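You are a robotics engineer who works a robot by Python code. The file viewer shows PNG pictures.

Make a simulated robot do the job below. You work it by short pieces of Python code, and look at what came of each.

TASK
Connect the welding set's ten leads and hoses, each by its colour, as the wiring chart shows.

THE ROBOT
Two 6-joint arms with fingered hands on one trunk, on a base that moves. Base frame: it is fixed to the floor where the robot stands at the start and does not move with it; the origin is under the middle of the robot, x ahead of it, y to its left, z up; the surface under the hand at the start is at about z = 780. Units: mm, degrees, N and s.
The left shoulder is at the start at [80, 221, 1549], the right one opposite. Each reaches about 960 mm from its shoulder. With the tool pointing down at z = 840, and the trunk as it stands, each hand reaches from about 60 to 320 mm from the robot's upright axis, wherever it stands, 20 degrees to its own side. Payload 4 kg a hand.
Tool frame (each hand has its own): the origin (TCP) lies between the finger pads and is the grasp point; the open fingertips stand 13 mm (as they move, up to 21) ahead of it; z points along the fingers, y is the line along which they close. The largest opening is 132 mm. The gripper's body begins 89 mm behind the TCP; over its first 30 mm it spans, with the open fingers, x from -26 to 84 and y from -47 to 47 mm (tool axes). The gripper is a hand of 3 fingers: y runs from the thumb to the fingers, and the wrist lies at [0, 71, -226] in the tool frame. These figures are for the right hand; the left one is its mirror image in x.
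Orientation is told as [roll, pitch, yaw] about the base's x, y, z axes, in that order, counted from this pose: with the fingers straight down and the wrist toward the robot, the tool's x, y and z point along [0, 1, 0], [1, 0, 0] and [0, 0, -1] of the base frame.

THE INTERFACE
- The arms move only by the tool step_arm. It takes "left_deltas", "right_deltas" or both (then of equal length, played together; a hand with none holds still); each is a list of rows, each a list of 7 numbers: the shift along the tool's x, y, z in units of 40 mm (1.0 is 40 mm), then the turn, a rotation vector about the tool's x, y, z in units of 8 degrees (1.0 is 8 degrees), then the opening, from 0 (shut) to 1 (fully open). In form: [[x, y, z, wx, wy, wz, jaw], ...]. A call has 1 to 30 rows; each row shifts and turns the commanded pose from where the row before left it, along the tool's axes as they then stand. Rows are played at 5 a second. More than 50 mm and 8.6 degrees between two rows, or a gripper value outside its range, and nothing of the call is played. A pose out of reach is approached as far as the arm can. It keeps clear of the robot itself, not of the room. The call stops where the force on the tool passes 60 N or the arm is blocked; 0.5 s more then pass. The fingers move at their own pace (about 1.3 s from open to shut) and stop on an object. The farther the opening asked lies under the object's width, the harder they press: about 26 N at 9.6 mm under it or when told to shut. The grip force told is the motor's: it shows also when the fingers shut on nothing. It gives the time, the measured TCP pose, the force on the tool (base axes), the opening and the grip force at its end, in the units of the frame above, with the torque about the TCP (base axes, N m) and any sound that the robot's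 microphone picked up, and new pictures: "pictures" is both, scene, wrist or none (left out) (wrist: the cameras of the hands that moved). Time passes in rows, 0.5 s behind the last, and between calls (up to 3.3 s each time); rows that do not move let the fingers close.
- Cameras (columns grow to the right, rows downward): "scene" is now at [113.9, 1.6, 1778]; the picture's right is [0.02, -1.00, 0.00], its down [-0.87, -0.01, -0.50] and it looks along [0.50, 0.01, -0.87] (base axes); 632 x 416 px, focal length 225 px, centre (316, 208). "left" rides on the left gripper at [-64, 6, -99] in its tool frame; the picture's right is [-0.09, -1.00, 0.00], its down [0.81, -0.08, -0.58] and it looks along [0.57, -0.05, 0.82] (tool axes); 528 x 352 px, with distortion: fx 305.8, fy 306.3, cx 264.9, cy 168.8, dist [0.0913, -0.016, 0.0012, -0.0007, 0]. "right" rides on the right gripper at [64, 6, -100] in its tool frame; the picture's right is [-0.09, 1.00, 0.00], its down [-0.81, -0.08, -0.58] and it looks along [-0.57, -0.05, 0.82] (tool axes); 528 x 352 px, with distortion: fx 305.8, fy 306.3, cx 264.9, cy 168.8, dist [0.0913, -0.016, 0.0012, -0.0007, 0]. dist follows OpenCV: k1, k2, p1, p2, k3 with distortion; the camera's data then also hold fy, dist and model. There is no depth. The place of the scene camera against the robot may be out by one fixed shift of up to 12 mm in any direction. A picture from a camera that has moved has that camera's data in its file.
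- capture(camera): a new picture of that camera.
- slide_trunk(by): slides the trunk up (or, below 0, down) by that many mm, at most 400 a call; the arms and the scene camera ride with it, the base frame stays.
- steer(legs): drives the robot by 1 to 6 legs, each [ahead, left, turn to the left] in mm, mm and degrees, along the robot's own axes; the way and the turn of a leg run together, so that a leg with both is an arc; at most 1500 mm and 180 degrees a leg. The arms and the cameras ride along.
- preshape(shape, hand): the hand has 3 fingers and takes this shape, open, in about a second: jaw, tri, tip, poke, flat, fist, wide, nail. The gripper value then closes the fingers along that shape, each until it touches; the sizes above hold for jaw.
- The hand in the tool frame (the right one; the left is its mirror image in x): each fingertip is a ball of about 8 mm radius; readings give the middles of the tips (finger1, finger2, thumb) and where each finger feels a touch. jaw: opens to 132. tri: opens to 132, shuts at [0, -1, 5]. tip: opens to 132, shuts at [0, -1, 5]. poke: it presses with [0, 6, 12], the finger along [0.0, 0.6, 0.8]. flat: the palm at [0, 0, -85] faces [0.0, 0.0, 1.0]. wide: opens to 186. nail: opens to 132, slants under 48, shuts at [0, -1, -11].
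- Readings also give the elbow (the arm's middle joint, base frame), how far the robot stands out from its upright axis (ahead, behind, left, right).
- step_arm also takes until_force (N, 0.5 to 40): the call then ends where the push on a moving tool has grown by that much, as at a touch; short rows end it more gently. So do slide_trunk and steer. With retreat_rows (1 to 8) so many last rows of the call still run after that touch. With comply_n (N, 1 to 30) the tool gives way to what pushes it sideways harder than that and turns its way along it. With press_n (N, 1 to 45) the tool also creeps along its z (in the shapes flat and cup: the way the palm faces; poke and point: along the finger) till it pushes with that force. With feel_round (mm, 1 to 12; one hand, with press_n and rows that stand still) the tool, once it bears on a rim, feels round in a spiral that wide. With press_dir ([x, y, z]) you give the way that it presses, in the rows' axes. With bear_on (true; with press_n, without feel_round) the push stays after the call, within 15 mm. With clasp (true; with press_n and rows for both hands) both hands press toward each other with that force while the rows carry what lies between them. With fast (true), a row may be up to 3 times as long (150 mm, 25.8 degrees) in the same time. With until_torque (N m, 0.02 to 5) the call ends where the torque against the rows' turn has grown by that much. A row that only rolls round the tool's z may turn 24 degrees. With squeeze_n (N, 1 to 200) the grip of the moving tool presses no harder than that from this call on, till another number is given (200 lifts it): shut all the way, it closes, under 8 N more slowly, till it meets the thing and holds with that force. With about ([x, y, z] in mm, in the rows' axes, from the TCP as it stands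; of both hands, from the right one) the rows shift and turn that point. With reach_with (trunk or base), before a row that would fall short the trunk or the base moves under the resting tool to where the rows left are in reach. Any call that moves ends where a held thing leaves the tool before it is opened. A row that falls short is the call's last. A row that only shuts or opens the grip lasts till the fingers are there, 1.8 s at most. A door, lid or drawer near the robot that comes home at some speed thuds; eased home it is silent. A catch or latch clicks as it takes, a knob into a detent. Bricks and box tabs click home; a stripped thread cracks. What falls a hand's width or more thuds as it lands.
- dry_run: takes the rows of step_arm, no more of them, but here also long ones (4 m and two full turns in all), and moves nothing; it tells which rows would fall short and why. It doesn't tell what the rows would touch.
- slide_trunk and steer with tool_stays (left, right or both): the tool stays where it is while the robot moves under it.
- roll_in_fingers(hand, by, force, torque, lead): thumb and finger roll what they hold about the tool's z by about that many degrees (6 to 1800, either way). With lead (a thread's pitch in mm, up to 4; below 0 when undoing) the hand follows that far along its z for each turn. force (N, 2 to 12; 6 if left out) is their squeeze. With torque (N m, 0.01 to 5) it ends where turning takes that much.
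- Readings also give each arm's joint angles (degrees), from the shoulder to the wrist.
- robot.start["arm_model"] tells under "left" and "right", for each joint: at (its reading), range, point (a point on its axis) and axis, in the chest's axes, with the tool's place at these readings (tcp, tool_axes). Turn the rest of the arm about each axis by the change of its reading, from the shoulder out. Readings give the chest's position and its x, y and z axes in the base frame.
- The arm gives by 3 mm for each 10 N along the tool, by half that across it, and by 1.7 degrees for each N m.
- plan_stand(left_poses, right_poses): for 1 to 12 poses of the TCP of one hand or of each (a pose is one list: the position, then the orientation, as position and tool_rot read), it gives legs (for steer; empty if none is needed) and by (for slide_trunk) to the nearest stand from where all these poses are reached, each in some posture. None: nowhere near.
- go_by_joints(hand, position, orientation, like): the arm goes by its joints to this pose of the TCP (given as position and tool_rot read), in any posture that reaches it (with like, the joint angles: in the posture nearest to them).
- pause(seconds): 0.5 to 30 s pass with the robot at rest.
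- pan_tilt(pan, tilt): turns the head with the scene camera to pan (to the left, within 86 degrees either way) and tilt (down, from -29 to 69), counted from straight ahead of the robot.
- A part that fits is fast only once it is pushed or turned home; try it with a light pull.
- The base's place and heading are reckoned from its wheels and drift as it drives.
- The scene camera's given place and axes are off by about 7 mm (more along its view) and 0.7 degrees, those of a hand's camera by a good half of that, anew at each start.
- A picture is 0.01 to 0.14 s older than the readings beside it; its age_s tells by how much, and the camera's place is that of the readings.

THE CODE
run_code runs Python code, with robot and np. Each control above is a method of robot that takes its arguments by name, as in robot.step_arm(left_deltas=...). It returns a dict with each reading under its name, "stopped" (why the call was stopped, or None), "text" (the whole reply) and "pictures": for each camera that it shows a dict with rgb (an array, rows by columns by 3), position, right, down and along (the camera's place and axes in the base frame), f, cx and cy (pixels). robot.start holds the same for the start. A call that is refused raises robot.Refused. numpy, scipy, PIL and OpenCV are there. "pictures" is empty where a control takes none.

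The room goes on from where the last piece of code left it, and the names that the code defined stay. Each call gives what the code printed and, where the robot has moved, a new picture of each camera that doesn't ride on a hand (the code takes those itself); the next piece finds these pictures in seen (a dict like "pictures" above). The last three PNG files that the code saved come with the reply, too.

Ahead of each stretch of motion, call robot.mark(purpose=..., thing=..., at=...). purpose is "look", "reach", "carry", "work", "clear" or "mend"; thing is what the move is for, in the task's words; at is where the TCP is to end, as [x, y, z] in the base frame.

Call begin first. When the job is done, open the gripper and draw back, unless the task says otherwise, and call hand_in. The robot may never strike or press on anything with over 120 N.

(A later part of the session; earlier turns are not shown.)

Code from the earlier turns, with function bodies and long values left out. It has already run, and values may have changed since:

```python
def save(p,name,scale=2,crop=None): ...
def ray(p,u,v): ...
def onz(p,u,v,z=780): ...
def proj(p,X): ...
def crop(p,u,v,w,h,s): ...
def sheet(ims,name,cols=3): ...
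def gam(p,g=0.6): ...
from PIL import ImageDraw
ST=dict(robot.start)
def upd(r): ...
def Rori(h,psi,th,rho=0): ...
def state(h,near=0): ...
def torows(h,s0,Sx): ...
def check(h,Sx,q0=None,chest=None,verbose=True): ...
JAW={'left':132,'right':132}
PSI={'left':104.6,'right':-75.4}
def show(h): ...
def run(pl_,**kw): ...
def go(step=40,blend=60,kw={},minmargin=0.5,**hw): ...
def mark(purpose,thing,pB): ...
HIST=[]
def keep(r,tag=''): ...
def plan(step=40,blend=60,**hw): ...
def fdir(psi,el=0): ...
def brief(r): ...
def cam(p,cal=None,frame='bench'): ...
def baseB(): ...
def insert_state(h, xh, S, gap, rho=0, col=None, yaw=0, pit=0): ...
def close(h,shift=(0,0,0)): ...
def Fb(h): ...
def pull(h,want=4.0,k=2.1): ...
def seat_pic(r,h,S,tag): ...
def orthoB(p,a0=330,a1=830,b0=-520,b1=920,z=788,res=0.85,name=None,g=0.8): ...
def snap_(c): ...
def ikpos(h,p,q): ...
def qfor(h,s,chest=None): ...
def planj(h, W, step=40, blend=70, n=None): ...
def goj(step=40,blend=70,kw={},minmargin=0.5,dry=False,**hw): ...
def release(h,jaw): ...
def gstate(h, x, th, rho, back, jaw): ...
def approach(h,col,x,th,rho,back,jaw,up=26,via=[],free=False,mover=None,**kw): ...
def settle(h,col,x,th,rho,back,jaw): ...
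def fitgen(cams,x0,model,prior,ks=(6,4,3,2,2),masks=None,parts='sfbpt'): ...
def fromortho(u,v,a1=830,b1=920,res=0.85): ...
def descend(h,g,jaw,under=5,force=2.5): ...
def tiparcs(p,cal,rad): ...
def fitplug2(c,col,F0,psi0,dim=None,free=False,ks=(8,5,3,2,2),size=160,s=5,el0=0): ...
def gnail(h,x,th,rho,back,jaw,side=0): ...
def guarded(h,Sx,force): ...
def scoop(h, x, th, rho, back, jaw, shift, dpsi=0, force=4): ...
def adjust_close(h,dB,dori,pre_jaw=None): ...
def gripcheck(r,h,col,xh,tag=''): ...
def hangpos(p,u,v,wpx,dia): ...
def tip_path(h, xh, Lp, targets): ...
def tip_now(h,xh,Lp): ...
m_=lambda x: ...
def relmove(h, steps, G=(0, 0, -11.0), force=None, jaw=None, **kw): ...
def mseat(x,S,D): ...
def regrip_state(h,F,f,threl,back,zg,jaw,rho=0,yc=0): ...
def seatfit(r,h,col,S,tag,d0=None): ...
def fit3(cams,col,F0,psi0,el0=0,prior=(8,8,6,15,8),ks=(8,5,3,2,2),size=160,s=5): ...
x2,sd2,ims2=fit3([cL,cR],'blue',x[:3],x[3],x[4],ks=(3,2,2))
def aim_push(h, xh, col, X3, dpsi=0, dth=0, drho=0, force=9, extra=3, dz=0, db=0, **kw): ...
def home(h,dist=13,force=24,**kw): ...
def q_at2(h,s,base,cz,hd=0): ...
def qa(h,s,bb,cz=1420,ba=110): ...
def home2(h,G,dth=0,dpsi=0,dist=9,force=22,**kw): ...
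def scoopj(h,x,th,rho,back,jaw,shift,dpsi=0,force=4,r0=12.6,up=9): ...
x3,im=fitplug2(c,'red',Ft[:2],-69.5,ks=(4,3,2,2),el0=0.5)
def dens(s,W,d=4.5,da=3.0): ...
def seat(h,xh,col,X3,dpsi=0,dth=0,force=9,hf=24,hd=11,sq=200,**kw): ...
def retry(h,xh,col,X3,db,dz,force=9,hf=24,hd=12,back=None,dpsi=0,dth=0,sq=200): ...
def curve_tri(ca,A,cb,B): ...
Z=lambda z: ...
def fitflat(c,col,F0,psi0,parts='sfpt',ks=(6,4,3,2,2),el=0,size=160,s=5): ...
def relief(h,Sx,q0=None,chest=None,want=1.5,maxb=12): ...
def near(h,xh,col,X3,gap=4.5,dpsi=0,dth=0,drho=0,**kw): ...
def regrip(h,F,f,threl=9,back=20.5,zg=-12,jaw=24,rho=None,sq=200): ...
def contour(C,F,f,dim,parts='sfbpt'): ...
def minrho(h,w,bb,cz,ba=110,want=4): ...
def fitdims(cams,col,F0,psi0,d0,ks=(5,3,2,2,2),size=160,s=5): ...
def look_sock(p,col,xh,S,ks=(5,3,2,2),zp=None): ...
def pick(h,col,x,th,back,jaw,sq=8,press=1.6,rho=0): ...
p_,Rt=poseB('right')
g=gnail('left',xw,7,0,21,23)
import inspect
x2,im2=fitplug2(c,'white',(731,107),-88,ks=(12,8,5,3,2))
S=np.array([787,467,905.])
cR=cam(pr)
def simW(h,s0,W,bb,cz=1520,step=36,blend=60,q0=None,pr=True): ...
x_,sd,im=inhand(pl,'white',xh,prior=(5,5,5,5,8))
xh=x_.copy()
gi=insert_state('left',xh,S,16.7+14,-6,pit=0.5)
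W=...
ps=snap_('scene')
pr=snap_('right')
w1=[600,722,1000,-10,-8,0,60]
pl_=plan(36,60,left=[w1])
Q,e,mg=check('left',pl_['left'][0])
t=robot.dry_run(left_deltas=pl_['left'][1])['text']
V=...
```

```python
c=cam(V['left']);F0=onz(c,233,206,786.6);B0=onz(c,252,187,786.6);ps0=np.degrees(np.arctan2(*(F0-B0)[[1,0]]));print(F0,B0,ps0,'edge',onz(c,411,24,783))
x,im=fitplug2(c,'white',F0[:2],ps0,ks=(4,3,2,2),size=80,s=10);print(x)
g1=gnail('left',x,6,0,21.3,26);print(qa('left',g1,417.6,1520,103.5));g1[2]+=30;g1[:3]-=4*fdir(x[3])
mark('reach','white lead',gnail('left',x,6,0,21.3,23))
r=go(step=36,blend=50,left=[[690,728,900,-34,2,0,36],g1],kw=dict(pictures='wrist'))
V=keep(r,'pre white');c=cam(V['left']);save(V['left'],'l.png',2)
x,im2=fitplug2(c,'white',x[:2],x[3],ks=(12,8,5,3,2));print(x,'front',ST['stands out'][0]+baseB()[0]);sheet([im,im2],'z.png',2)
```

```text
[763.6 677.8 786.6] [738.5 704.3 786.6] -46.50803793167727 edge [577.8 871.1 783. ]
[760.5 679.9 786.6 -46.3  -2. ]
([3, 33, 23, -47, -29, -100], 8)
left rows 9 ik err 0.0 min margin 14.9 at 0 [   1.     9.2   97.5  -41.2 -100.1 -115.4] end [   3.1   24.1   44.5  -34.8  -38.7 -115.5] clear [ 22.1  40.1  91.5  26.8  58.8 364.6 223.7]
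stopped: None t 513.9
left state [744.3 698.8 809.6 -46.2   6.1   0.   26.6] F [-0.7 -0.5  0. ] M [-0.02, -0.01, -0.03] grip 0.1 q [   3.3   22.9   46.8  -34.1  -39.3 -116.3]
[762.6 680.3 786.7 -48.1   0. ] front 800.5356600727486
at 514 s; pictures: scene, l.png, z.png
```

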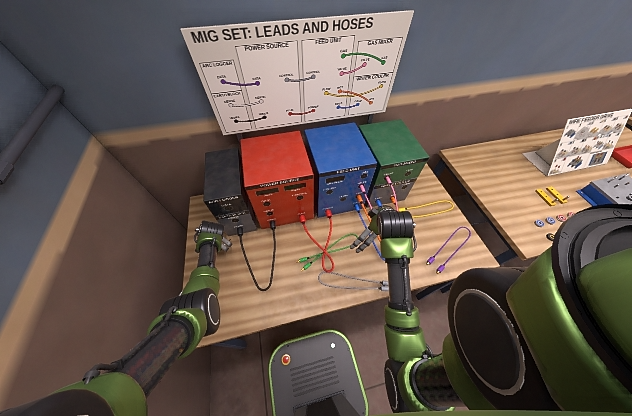

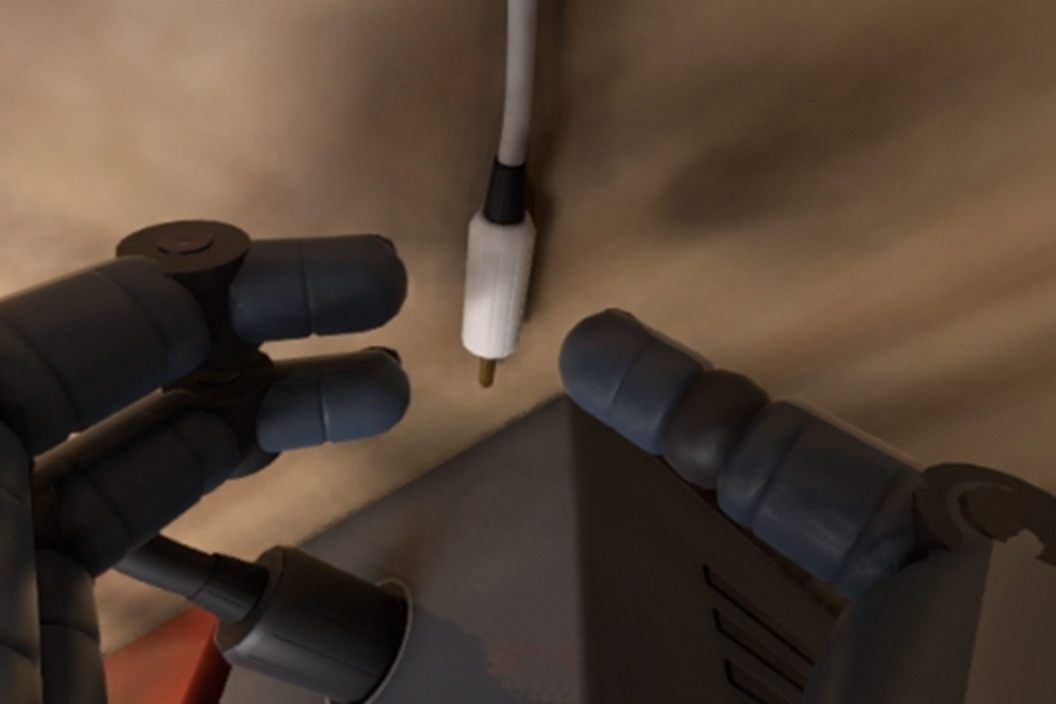

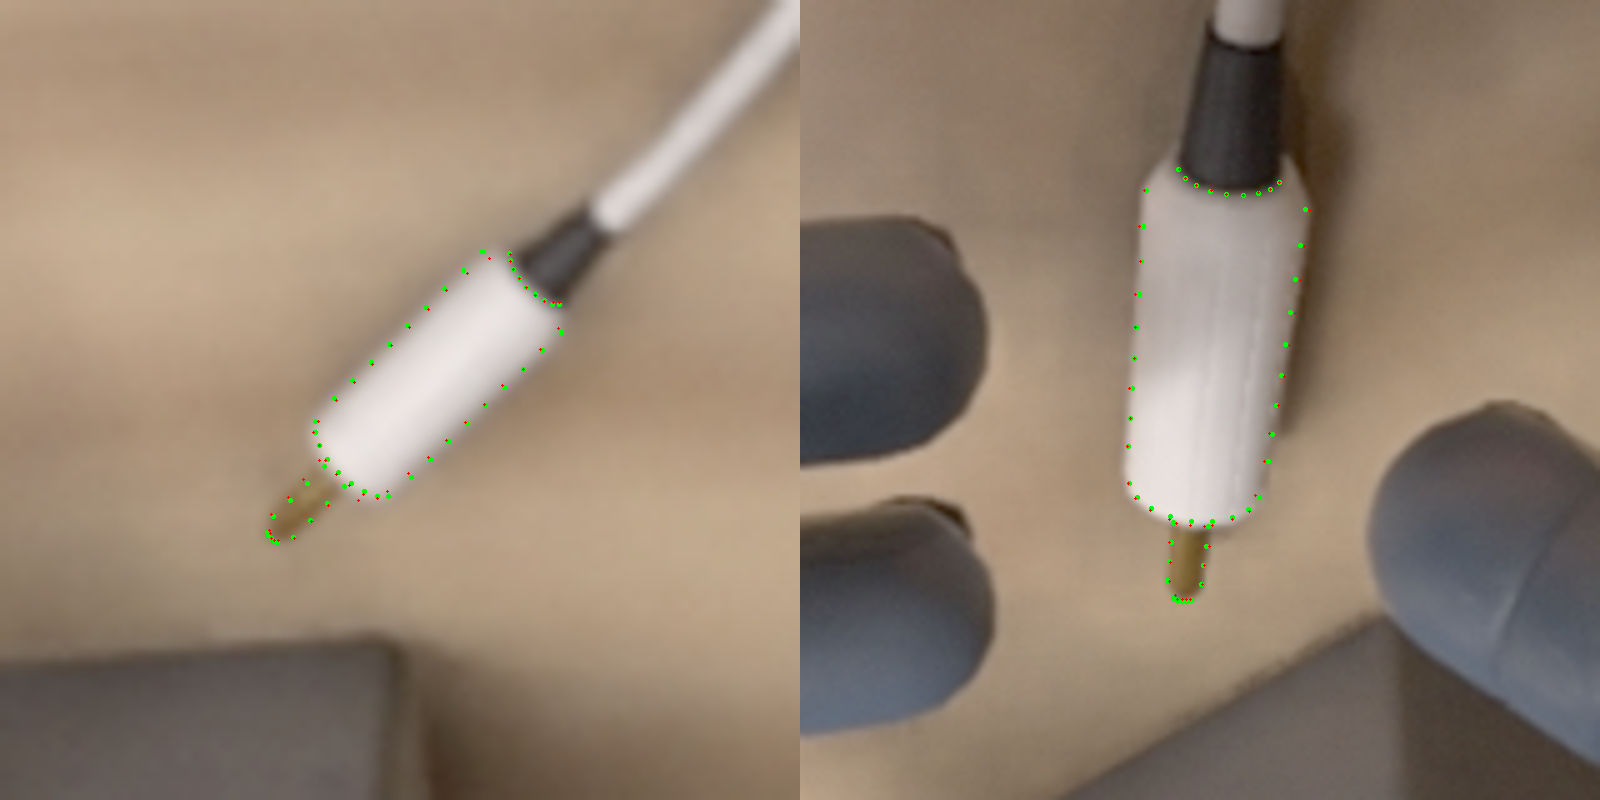

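```python
print('corner',onz(c,283,197,780))
xs=x.copy();xs[4]=0
xh=pick('left','white',xs,7,21.0,23,sq=5,press=1.8);print(xh)
```

```text
corner [796.4 677.8 780. ]
left rows 12 ik err 0.0 min margin 5.4 at 11 [  3.4  33.7  20.4 -48.6 -25.8 -99.7] end [  3.4  33.7  20.4 -48.6 -25.8 -99.7] clear [ 17.5  36.6  86.4  20.9  56.7 327.6 197.2]
stopped: stopped in row 12 (left hand): the force on the tool changed by as much as was asked; the commanded pose now lies on the row's line, as far along as the tool got t 516.8
   stopped in row 12 (left hand): the force on the tool changed by as much as was asked; the commanded pose now lies on the row's line, as far along as the tool got
left state [749.5 695.5 778.4 -48.2   6.8  -0.1  24.3] F [0.3 0.5 1. ] M [0.04, 0.02, 0.01] grip 0.1 q [   3.5   29.6   29.5  -41.9  -29.2 -107.5]
   touch [None, None, [-5.4, -18.9, -2.2]]
[760.7 680.8 786.8 -47.9   0.2]
   along -31.5 side -18.6 up 1.3
   along -7.8 side -18.1 up 3.2
   along -18.8 side 21.5 up 3.2
tip heights [788.1 790.  790. ]
stopped: None t 518.6
left state [747.5 695.1 777.4 -48.2   6.8  -0.1  17. ] F [ 0.2 -0.1  2.1] M [-0.0, 0.01, 0.02] grip 5.2 q [   3.5   28.7   30.7  -41.4  -29.5 -108. ]
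   touch [[-16.2, 9.4, -3.6], None, [-5.1, -11.9, -4.1]] tips [[-12.2, 16.0, -11.5], [12.0, 15.4, -11.9], [0.0, -14.7, -13.7]] front 802.5
   inhand [19.1 -0.  -9.6  0.5  8.7] axis beyond tips [-2.8, 1.2, 1.1] tips [[-12.2, 16.0, -11.5], [12.0, 15.4, -11.9], [0.0, -14.7, -13.7]] touch [[-16.2, 9.4, -3.6], None, [-5.1, -11.9, -4.1]]
[19.1 -0.  -9.6  0.5  8.7]
at 519 s; pictures: scene, z2.png
```

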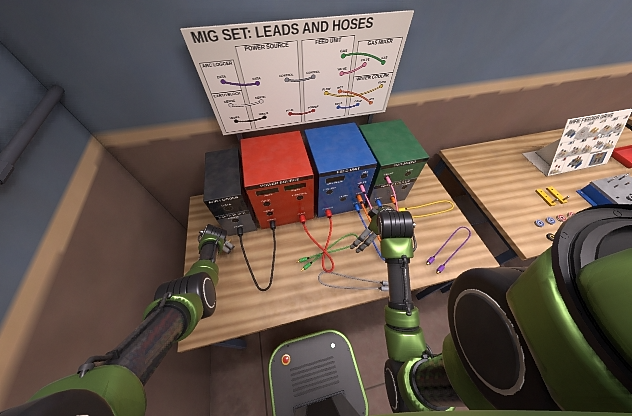

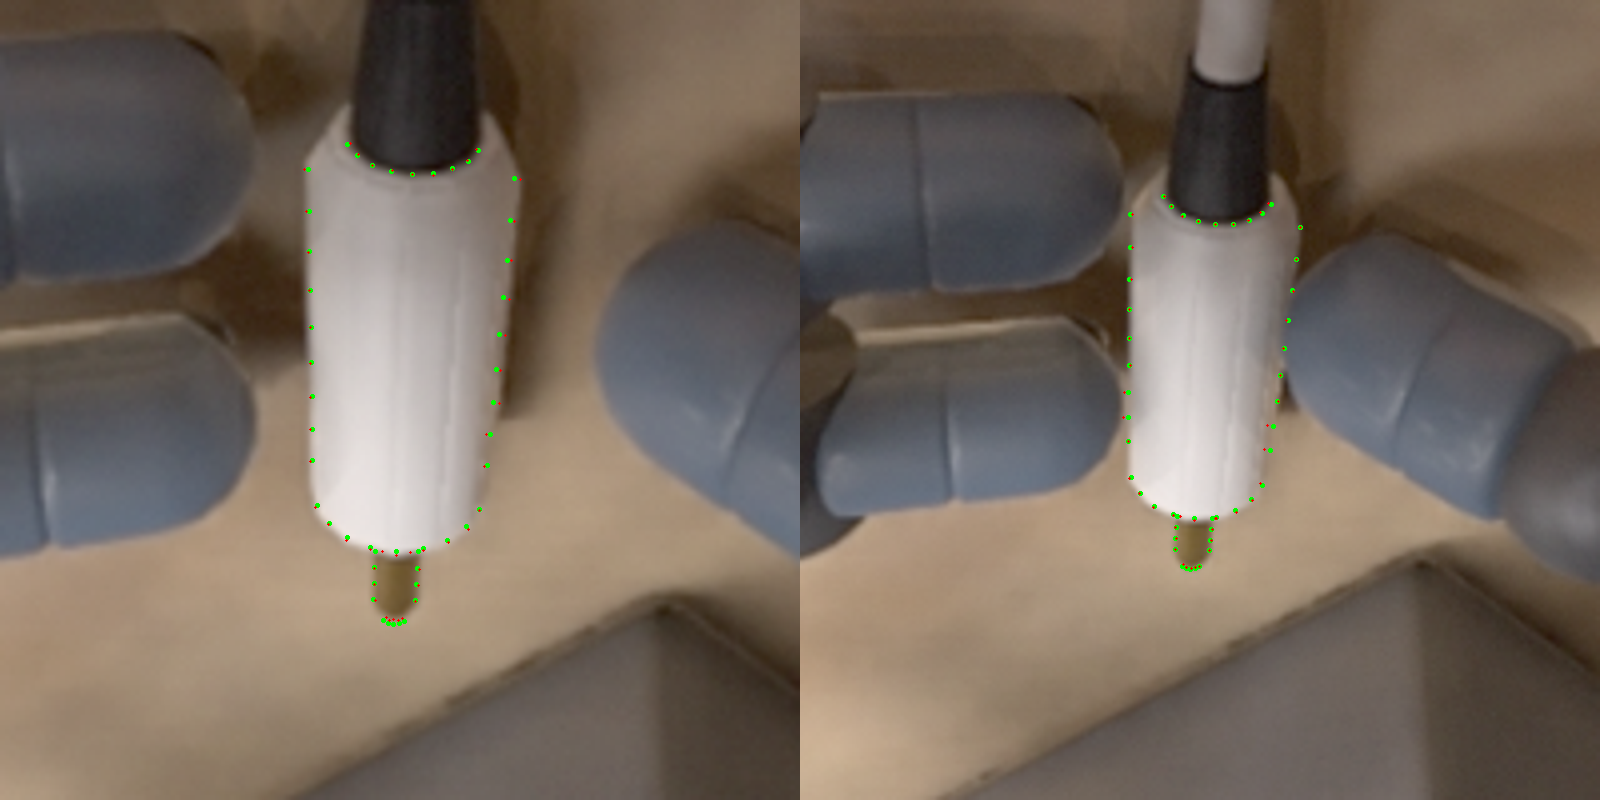

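```python
r=relmove('left',[[0,0,0,0,0,0,0]]*3,squeeze_n=9)
xh,im=gripcheck(r,'left','white',xh,'white closed');sheet([im],'z.png',1)
```

```text
stopped: None t 519.5
left state [747.5 695.1 777.5 -48.3   6.8  -0.1  12.9] F [-0.6  0.8  2. ] M [0.02, 0.04, 0.01] grip 6.3 q [   3.5   28.7   30.7  -41.4  -29.5 -108.1]
   touch [[-10.4, 7.7, -10.3], [11.2, 7.0, -11.1], [-1.0, -6.8, -9.6]] tips [[-12.2, 13.2, -12.2], [11.7, 12.2, -12.1], [-0.4, -12.9, -14.1]] front 801.5
   inhand [19.5 -0.5 -9.2 -1.2  8.7] axis beyond tips [-1.9, 1.6, 1.8] tips [[-12.2, 13.2, -12.2], [11.7, 12.2, -12.1], [-0.4, -12.9, -14.1]] touch [[-10.4, 7.7, -10.3], [11.2, 7.0, -11.1], [-1.0, -6.8, -9.6]]
at 520 s; pictures: scene, z.png
```

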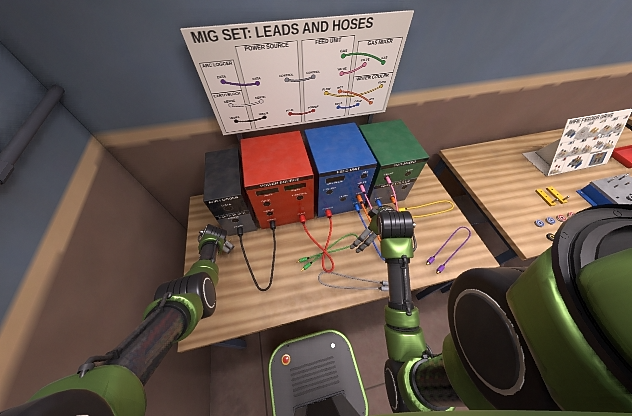

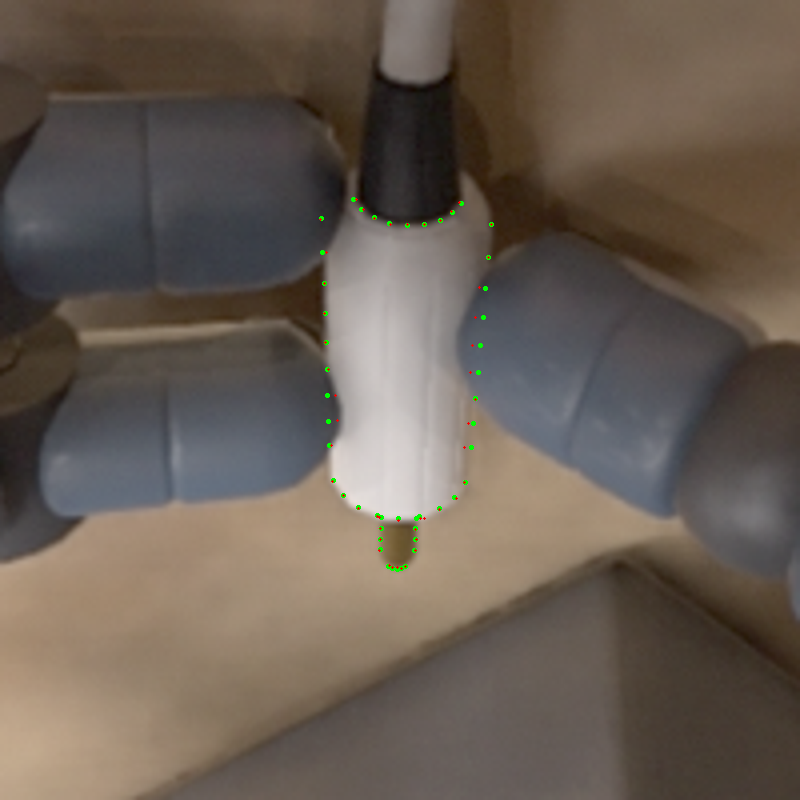

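```python
S=np.array([787,465,905.4])
gi=insert_state('left',xh,S,16.7+13,-6,pit=0.5)
W=[[722,698,806,-49,10,0,0],[680,615,885,-58,24,0,0],[635,455,985,-68,36,0,0],[608,262,1058,-72,39,0,0],[635,385,1000,-42,25,0,0],[690,448,930,-12,13,-4,0],gi]
pl_=plan(32,45,left=W);Q,e,mg=check('left',pl_['left'][0]);print(Q[:,1].min(),Q[:,2].max())
for s in pl_['left'][0]: print(s[:6])
t=robot.dry_run(left_deltas=pl_['left'][1][:30])['text'];print(t[:200])
```

```text
left rows 32 ik err 0.0 min margin 19.6 at 0 [   3.8   27.    34.6  -38.2  -30.5 -111.6] end [-23.2  32.7  46.1 -34.5 -86.2 -59.7] clear [ 25.   37.6  93.2  27.9  33.4 335.4 201. ]
-4.933956742486164 107.15021662135011
[742.2 695.7 783.4 -48.4   7.5  -0.1]
[726.9 694.6 801.6 -49.1   9.7  -0. ]
[712.4 678.  824.5 -51.2  13.3  -0. ]
[701.  656.6 845.4 -53.5  17.    0. ]
[690.2 634.6 865.9 -55.8  20.6   0. ]
[680.4 611.1 885.3 -57.9  23.7   0. ]
[671.9 585.9 903.1 -59.8  26.1   0. ]
[664.4 559.6 919.6 -61.5  28.2   0. ]
[657.  533.2 936.1 -63.1  30.1   0. ]
[649.6 506.8 952.6 -64.8  32.1   0. ]
[642.3 480.3 968.9 -66.4  34.    0. ]
[635.9 452.7 983.7 -67.7  35.5   0. ]
[630.7 423.9 996.6 -68.6  36.4   0. ]
[ 626.5  394.3 1008.   -69.3   36.9    0. ]
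[ 622.4  364.6 1019.2  -69.9   37.4    0. ]
[ 618.2  334.9 1030.4  -70.5   37.9    0. ]
[ 614.1  305.3 1041.6  -71.1   38.3    0. ]
[ 611.2  279.4 1050.5  -69.4   37.7    0. ]
[ 615.   294.  1042.9  -64.2   35.4    0. ]
[ 619.7  315.2 1032.9  -59.    32.9    0. ]
[ 624.3  336.4 1022.9  -53.8   30.5    0. ]
[ 629.   357.6 1012.9  -48.7   28.1   -0. ]
[ 634.8  376.6 1002.4  -43.5   25.8   -0.2]
[642.3 392.  991.  -38.2  23.5  -0.6]
[651.6 404.  978.9 -33.   21.4  -1.2]
[661.2 415.  966.6 -27.7  19.3  -1.9]
[670.9 426.1 954.4 -22.4  17.2  -2.6]
[680.9 437.  941.9 -17.2  15.1  -3.3]
[694.7 447.2 928.  -11.9  13.1  -4.1]
[715.  455.9 911.5  -6.6  11.2  -5. ]
[733.4 461.7 897.8  -2.6   9.8  -5.7]
[739.5 463.6 893.3  -1.2   9.4  -6. ]
every row is in reach
left fingertips at the last pose, as now bent (base frame): [[789.0, 254.0, 922.0], [811.0, 246.0, 927.0], [809.0, 275.0, 924.0]]
at 520 s; pictures: scene
```

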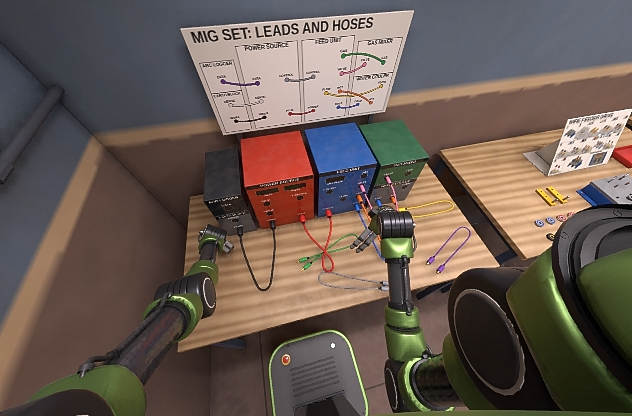

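```python
mark('carry','white lead',insert_state('left',xh,S,0,-6))
pl_=plan(35,45,left=W);print(len(pl_['left'][1]))
r=run(pl_,pictures='both',squeeze_n=5.5)
V=keep(r,'white pre');xh,X3,tip,f=look_sock(V['left'],'white',xh,S,ks=(8,5,3,2,2));save(V['left'],'l.png',2);print(r.get('left_touch'),ST['left_fingertips'])
orthoB(V['scene'],b0=200,b1=950,res=.7,name='o.png')
```

```text
30
stopped: stopped in row 18 (left hand): the held thing left the tool; the commanded pose is now the measured one t 523.4
   heard: thud
   stopped in row 18 (left hand): the held thing left the tool; the commanded pose is now the measured one
left state [ 615.6  313.8 1037.3  -70.    37.8    0.     0. ] F [ 0.7 -0.   0.7] M [-0.03, -0.01, -0.01] grip 2.7 q [ -34.9    1.   107.1  -17.6  -58.1 -108.6]
inhand [21.8 -1.6 -5.2 -5.   3.6] | socket [787.  398.6 901.6] by size [787.  398.6 901.6] good 0.0 | tip [ 627.4  288.5 1064.1] dir [-48.2  34. ] | miss [ 159.6  110.1 -162.4] [ 159.6  110.1 -162.4]
None [[-12.0, 8.4, -11.6], [12.5, 7.7, -10.8], [-0.4, -7.5, -12.3]]
at 523 s; pictures: scene, z.png, l.png, o.png
```

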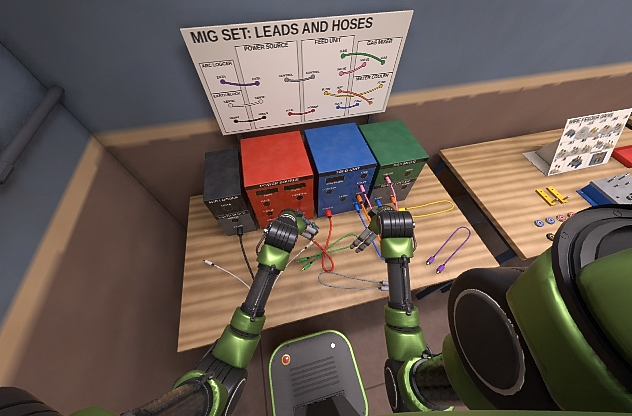

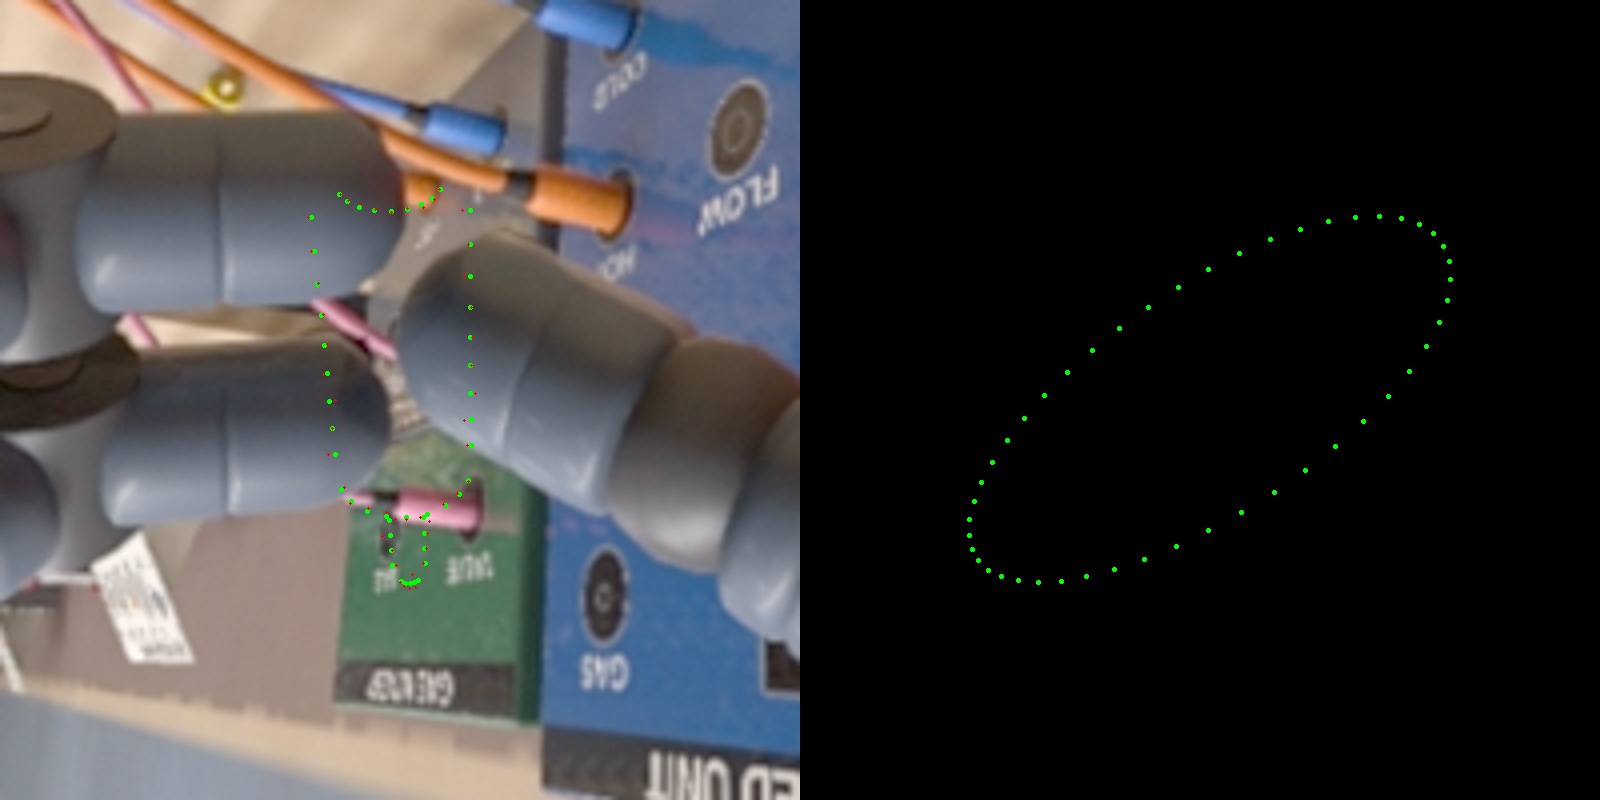

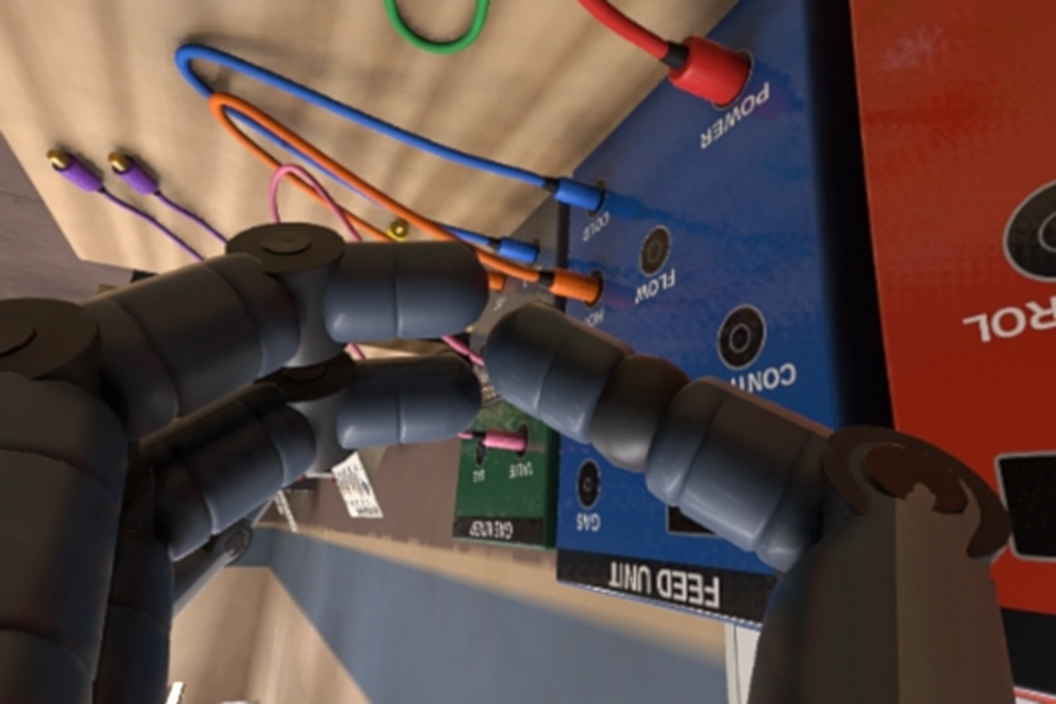

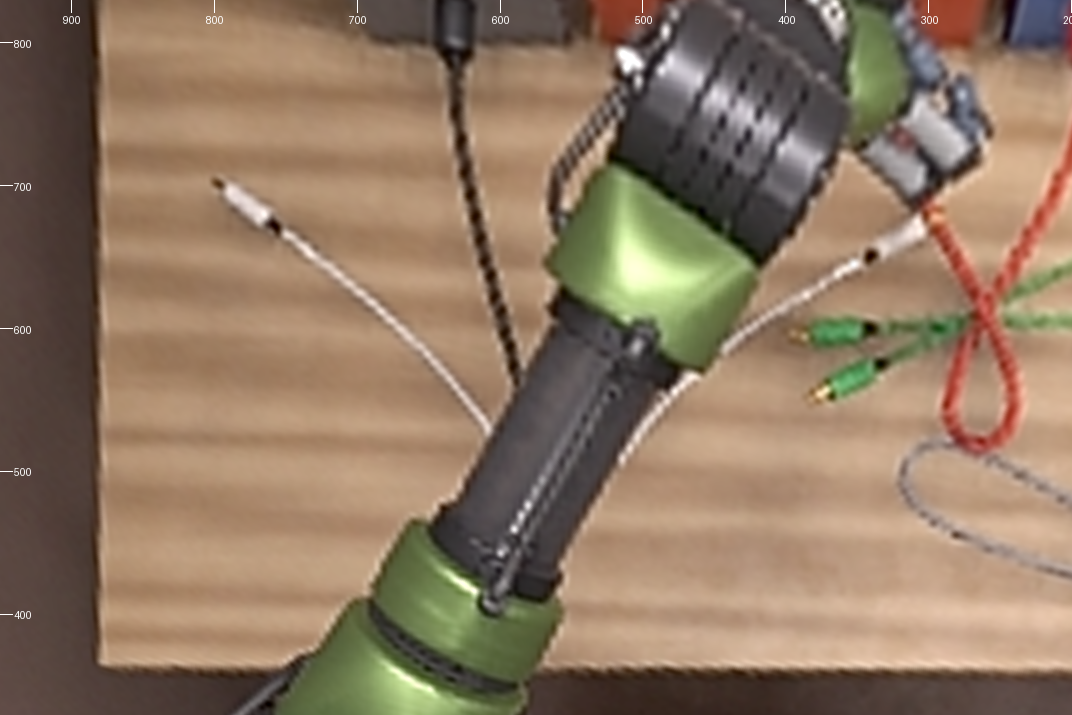

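```python
JAW['left']=0.
cs=cam(V['scene']);xg=np.array([668,306,786.6,-60])
g1=gnail('left',xg,7,0,21.3,26);print(qa('left',g1,417.6,1520,103.5));g1[2]+=62;g1[:3]-=10*fdir(xg[3])
mark('mend','white lead',gnail('left',xg,7,0,21.3,23))
r=go(step=36,blend=50,left=[[640,330,915,-62,14,0,24],g1],kw=dict(pictures='wrist'))
V=keep(r,'pre white');c=cam(V['left']);save(V['left'],'l.png',2)
x,im2=fitplug2(c,'white',xg[:2],xg[3],ks=(20,14,10,6,4,3,2));print(x);sheet([im2],'z.png',1)
```

```text
None
left rows 8 ik err 0.0 min margin 35.6 at 7 [-38.8  23.7  50.6 -41.1 -59.2 -91.7] end [-38.8  23.7  50.6 -41.1 -59.2 -91.7] clear [109.5 133.2 155.6 117.2 157.1 397.6 291.9]
stopped: None t 525.8
left state [653.7 331.7 842.4 -60.3   7.2   0.   25.5] F [-0.4 -0.1 -0.1] M [0.02, -0.0, -0.03] grip 0.0 q [-38.9  22.6  53.  -40.6 -59.8 -92.6]
[666.9 284.1 786.6 -69.1  -1. ]
at 526 s; pictures: scene, l.png, z.png
```

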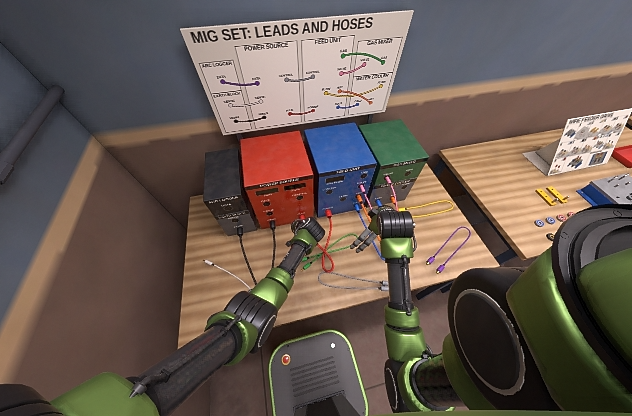

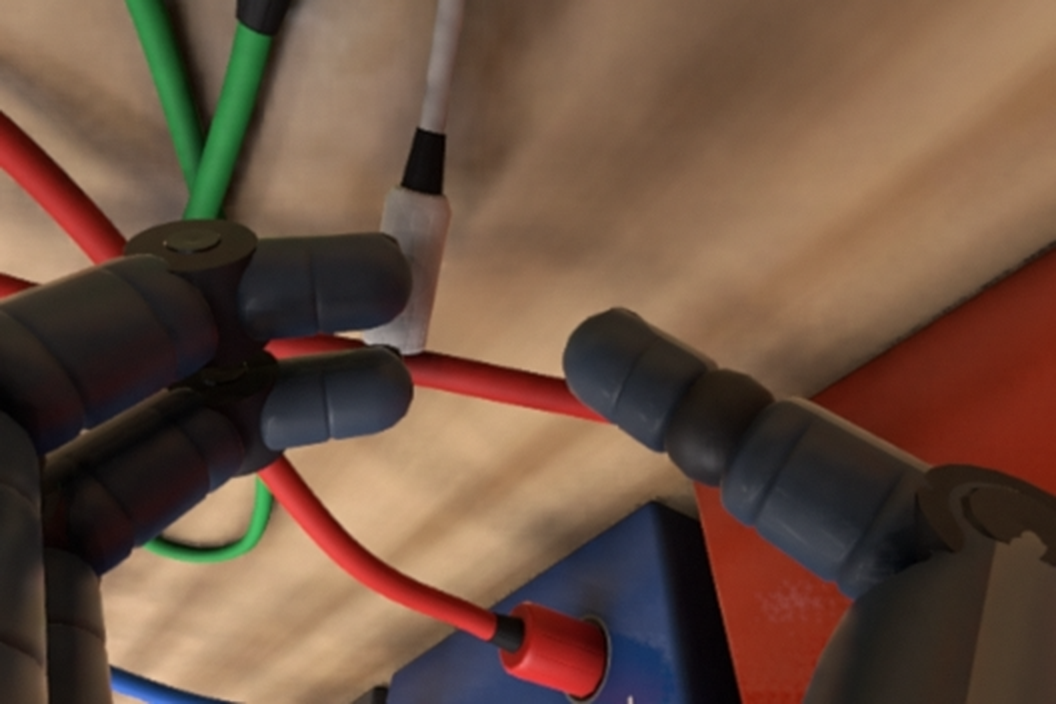

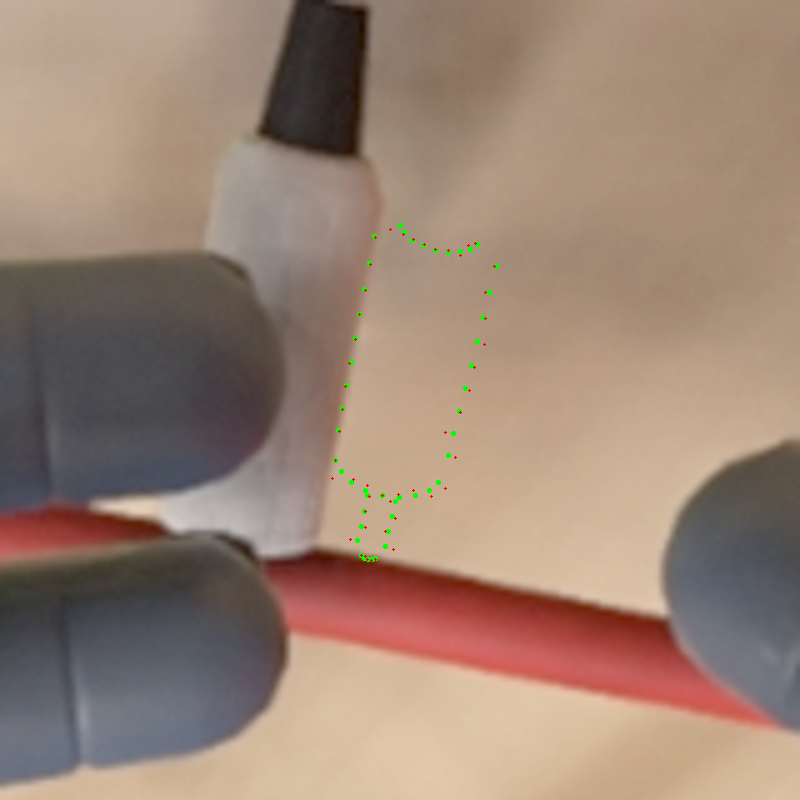

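```python
R0=hangpos(V['left'],212.5,99,33,13.7);print('rear',R0)
o,d=ray(c,199,172)
for t in (125,135,145,155): print(t,o+d*t)
for el in (0,10,20):
    x,sd,ims=fit3([c],'white',R0+34*fdir(-62,el),-62,el0=el,prior=(10,10,10,15,10),ks=(10,6,4,3,2,2));print(x,sd)
sheet(ims,'z.png',1)
pr=snap_('right');save(gam(pr,.7),'r.png',2)
pS=[p for p in HIST if p['tag']=='white pre' and 'hand' not in p][-1];cs=cam(pS)
F=x[:3];f=fdir(x[3],x[4]);uv=proj(cs,np.array([F,F-f*41]));print(uv)
im=crop(gam(pS,.8),305,248,40,40,20);d=ImageDraw.Draw(im)
for u,v in uv: d.ellipse([(u-285+.5)*20-4,(v-228+.5)*20-4,(u-285+.5)*20+4,(v-228+.5)*20+4],fill=(0,255,0))
im.save('s.png')
```

```text
rear [635.5 333.5 818.7]
125 [642.9 315.5 842.5]
135 [644.9 308.8 835.4]
145 [646.9 302.1 828.3]
155 [649.  295.4 821.1]
[645.6 303.4 829.3 -68.8  23.1] [0.3 0.6 0.5 0.5 2.4]
[645.8 303.1 829.1 -68.6  24.1] [0.3 0.5 0.5 0.5 2.5]
[645.9 303.  829.2 -68.3  25.8] [0.2 0.4 0.5 0.6 2.4]
[[313.4 242.7]
 [306.7 248.8]]
at 526 s; pictures: z.png, r.png, s.png
```

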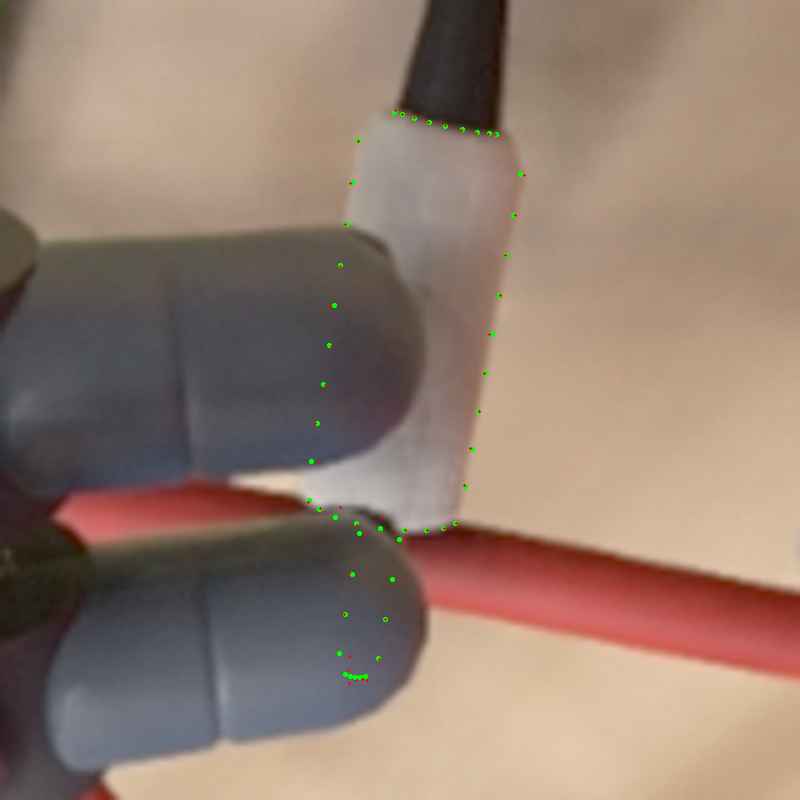

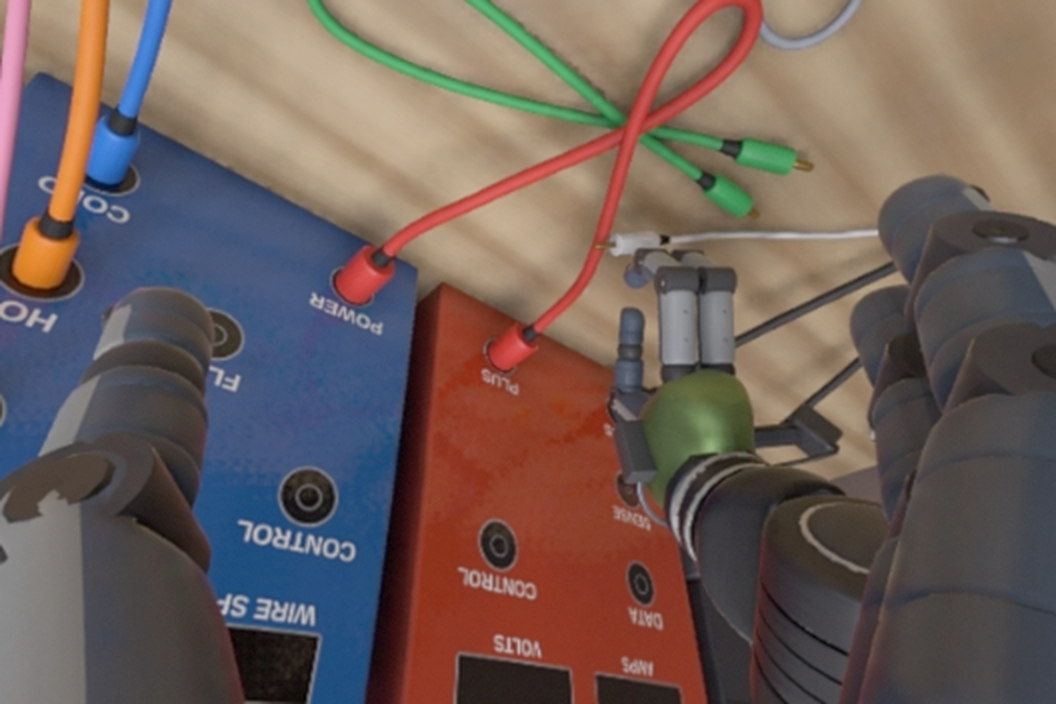

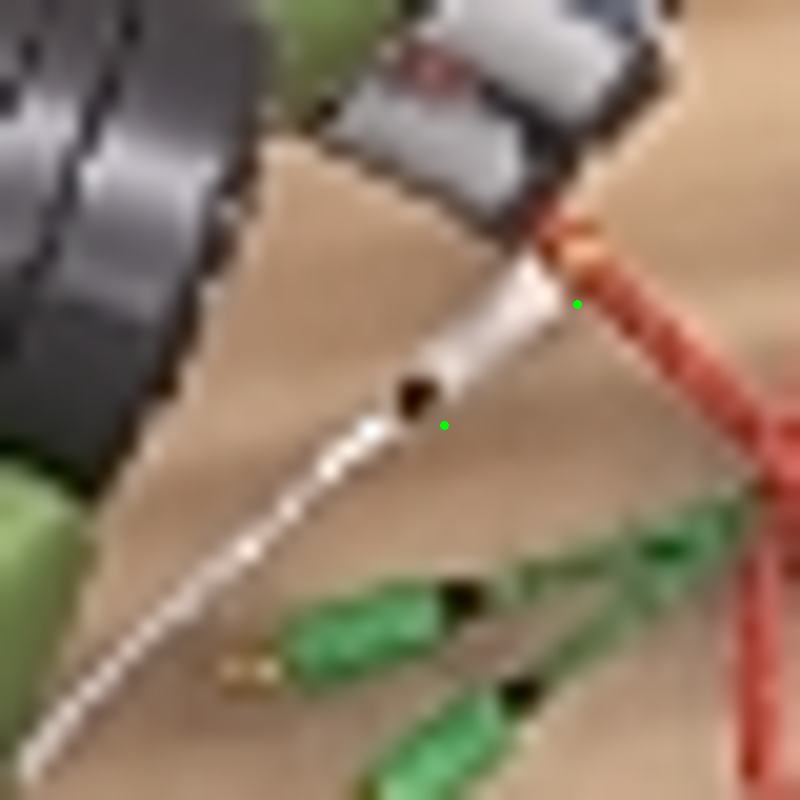

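```python
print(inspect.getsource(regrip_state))
cR=cam(pr);x2,sd,ims=fit3([c,cR],'white',x[:3],x[3],el0=20,prior=(5,5,5,10,10),ks=(5,4,3,2,2));print(x2,sd)
x=np.r_[x[:4],x2[4]]
F=x[:3];f=fdir(x[3],x[4]);g=regrip_state('left',F,f,9,20.5,-12.5,28,0);print(g)
Rt=Rori('left',*g[3:6]);gp=g.copy();gp[:3]-=22*Rt[:,2];gp[6]=28;print(gp,qa('left',g,417.6,1520,103.5))
mark('mend','white lead',g)
r=go(step=12,blend=10,left=[gp],kw=dict(pictures='wrist'))
V=keep(r,'pre white');c=cam(V['left']);x3,sd,ims2=fit3([c],'white',x[:3],x[3],el0=x[4],prior=(5,5,5,10,6),ks=(8,5,3,2,2));print(x3,sd);sheet(ims+ims2,'z.png',3);save(V['left'],'l.png',2)
```

```text
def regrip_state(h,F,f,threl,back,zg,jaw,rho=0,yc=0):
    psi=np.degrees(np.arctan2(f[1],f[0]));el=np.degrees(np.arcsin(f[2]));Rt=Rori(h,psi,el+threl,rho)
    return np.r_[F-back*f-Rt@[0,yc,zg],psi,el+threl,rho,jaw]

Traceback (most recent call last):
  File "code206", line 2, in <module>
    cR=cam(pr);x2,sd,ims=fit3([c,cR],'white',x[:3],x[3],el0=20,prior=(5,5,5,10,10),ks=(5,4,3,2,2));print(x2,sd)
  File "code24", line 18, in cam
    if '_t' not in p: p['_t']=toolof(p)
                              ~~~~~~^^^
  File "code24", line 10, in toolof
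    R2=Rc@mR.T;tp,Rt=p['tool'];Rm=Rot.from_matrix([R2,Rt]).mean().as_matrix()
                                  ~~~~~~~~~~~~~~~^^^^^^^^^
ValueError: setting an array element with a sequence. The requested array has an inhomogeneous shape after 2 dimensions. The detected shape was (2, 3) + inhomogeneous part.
at 526 s; pictures: none, as the robot has not moved
```

```python
R0=np.array([[0,1,0],[1,0,0],[0,0,-1.]]).T
pr=snap_('right');print(state('left',PSI['left']))
cR=cam(pr);x2,sd,ims=fit3([c,cR],'white',x[:3],x[3],el0=20,prior=(5,5,5,10,10),ks=(5,4,3,2,2));print(x2,sd)
x=np.r_[x[:4],np.clip(x2[4],15,26)]
F=x[:3];f=fdir(x[3],x[4]);g=regrip_state('left',F,f,9,20.5,-12.5,28,0);print(g)
Rt=Rori('left',*g[3:6]);gp=g.copy();gp[:3]-=22*Rt[:,2];gp[6]=28;print(gp,qa('left',g,417.6,1520,103.5))
mark('mend','white lead',g)
r=go(step=12,blend=10,left=[gp],kw=dict(pictures='wrist'))
V=keep(r,'pre white');c=cam(V['left']);x3,sd,ims2=fit3([c],'white',x[:3],x[3],el0=x[4],prior=(5,5,5,10,6),ks=(8,5,3,2,2));print(x3,sd);sheet(ims+ims2,'z.png',3);save(V['left'],'l.png',2)
```

```text
[653.7 331.7 842.4 -60.3   7.2   0.   25.5]
[645.7 303.4 829.8 -68.6  25.5] [0.1 0.1 0.2 0.4 0.8]
[641.7 313.6 810.1 -68.3  34.5   0.   28. ]
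[637.1 325.2 828.2 -68.3  34.5   0.   28. ] ([-34, 12, 55, -43, -25, -79], 40)
left rows 16 ik err 0.0 min margin 36.6 at 0 [-38.6  23.2  51.6 -40.7 -58.7 -92.2] end [-32.8   8.2  64.  -35.4 -27.8 -87.6] clear [109.5 133.6 155.  116.6 157.9 399.5 293.4]
stopped: None t 529.4
left state [637.4 325.9 827.4 -68.2  34.5   0.1  26.7] F [-0.6  0.4  0.4] M [0.01, 0.03, -0.04] grip 0.1 q [-33.2   7.5  65.  -36.1 -28.2 -86.8]
[646.1 305.5 828.8 -69.1  20.9] [0.4 0.9 0.3 0.2 0.5]
at 529 s; pictures: scene, l.png
```

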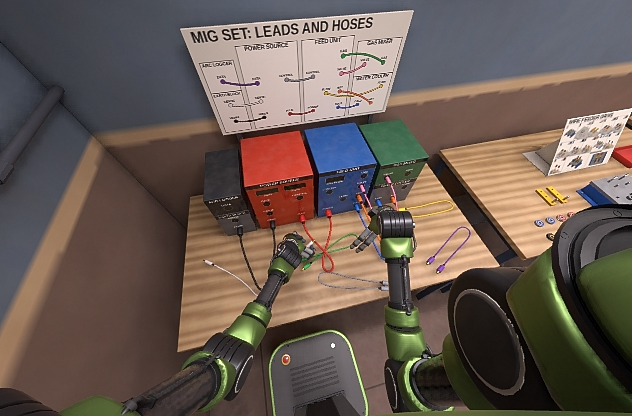

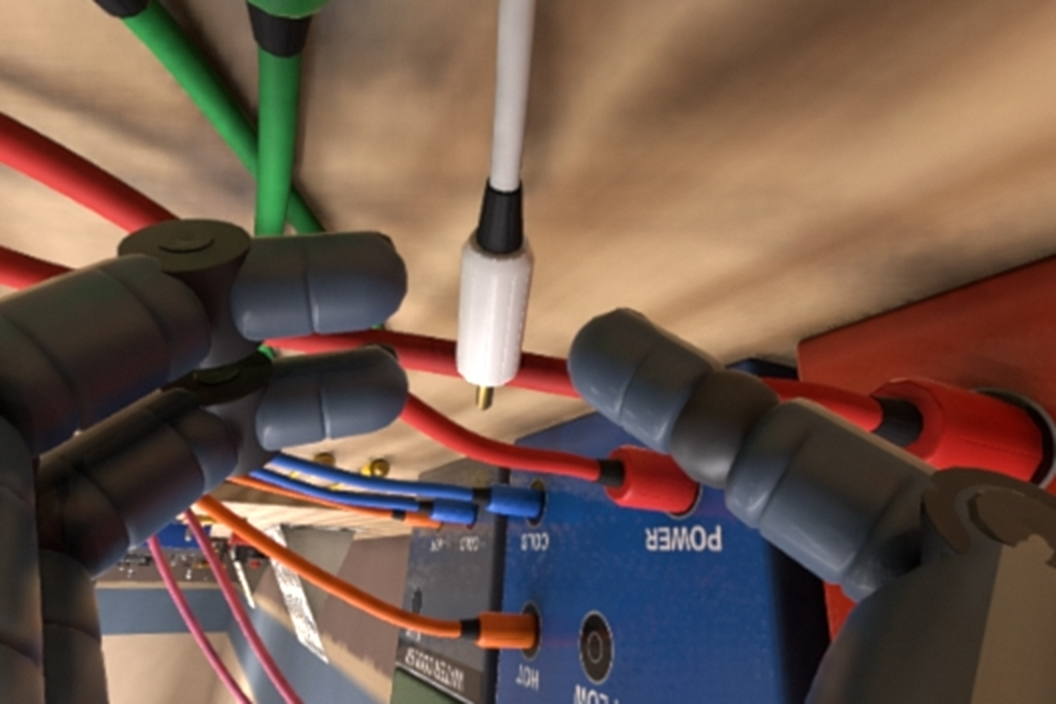

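```python
F=np.array([646.0,304.8,829.0]);f=fdir(-69,21.8);g=regrip_state('left',F,f,9,20.5,-12.8,26,0)
s=state('left',PSI['left']);s[6]=JAW['left']
Sx=[s+(g-s)*t for t in (.3,.6,.85,1)];e=g.copy();e[6]=0;Sx+=[g,e,e,e]
r=upd(robot.step_arm(left_deltas=torows('left',s,Sx),squeeze_n=9,pictures='wrist'));JAW['left']=0;PSI['left']=g[3];brief(r);show('left')
xh,im=gripcheck(r,'left','white',[20.5,0,-9.5,0,9],'white closed');sheet([im],'z.png',1)
```

```text
stopped: None t 532.2
left state [641.1 315.3 810.1 -68.9  30.9  -0.   10.2] F [-0.2 -0.1  0.4] M [-0.04, -0.0, 0.02] grip 9.5 q [-34.6  11.7  57.6 -39.9 -28.7 -84.3]
   inhand [ 20.4  -1.3 -11.3  -2.8  11.3] axis beyond tips [-6.7, -1.9, -3.1] tips [[-12.3, 11.6, -11.0], [12.1, 12.8, -11.1], [-0.1, -12.9, -12.1]] touch [[-8.8, 7.6, -12.7], [11.6, 6.4, -11.4], [0.2, -7.6, -14.4]]
at 532 s; pictures: scene, z.png
```

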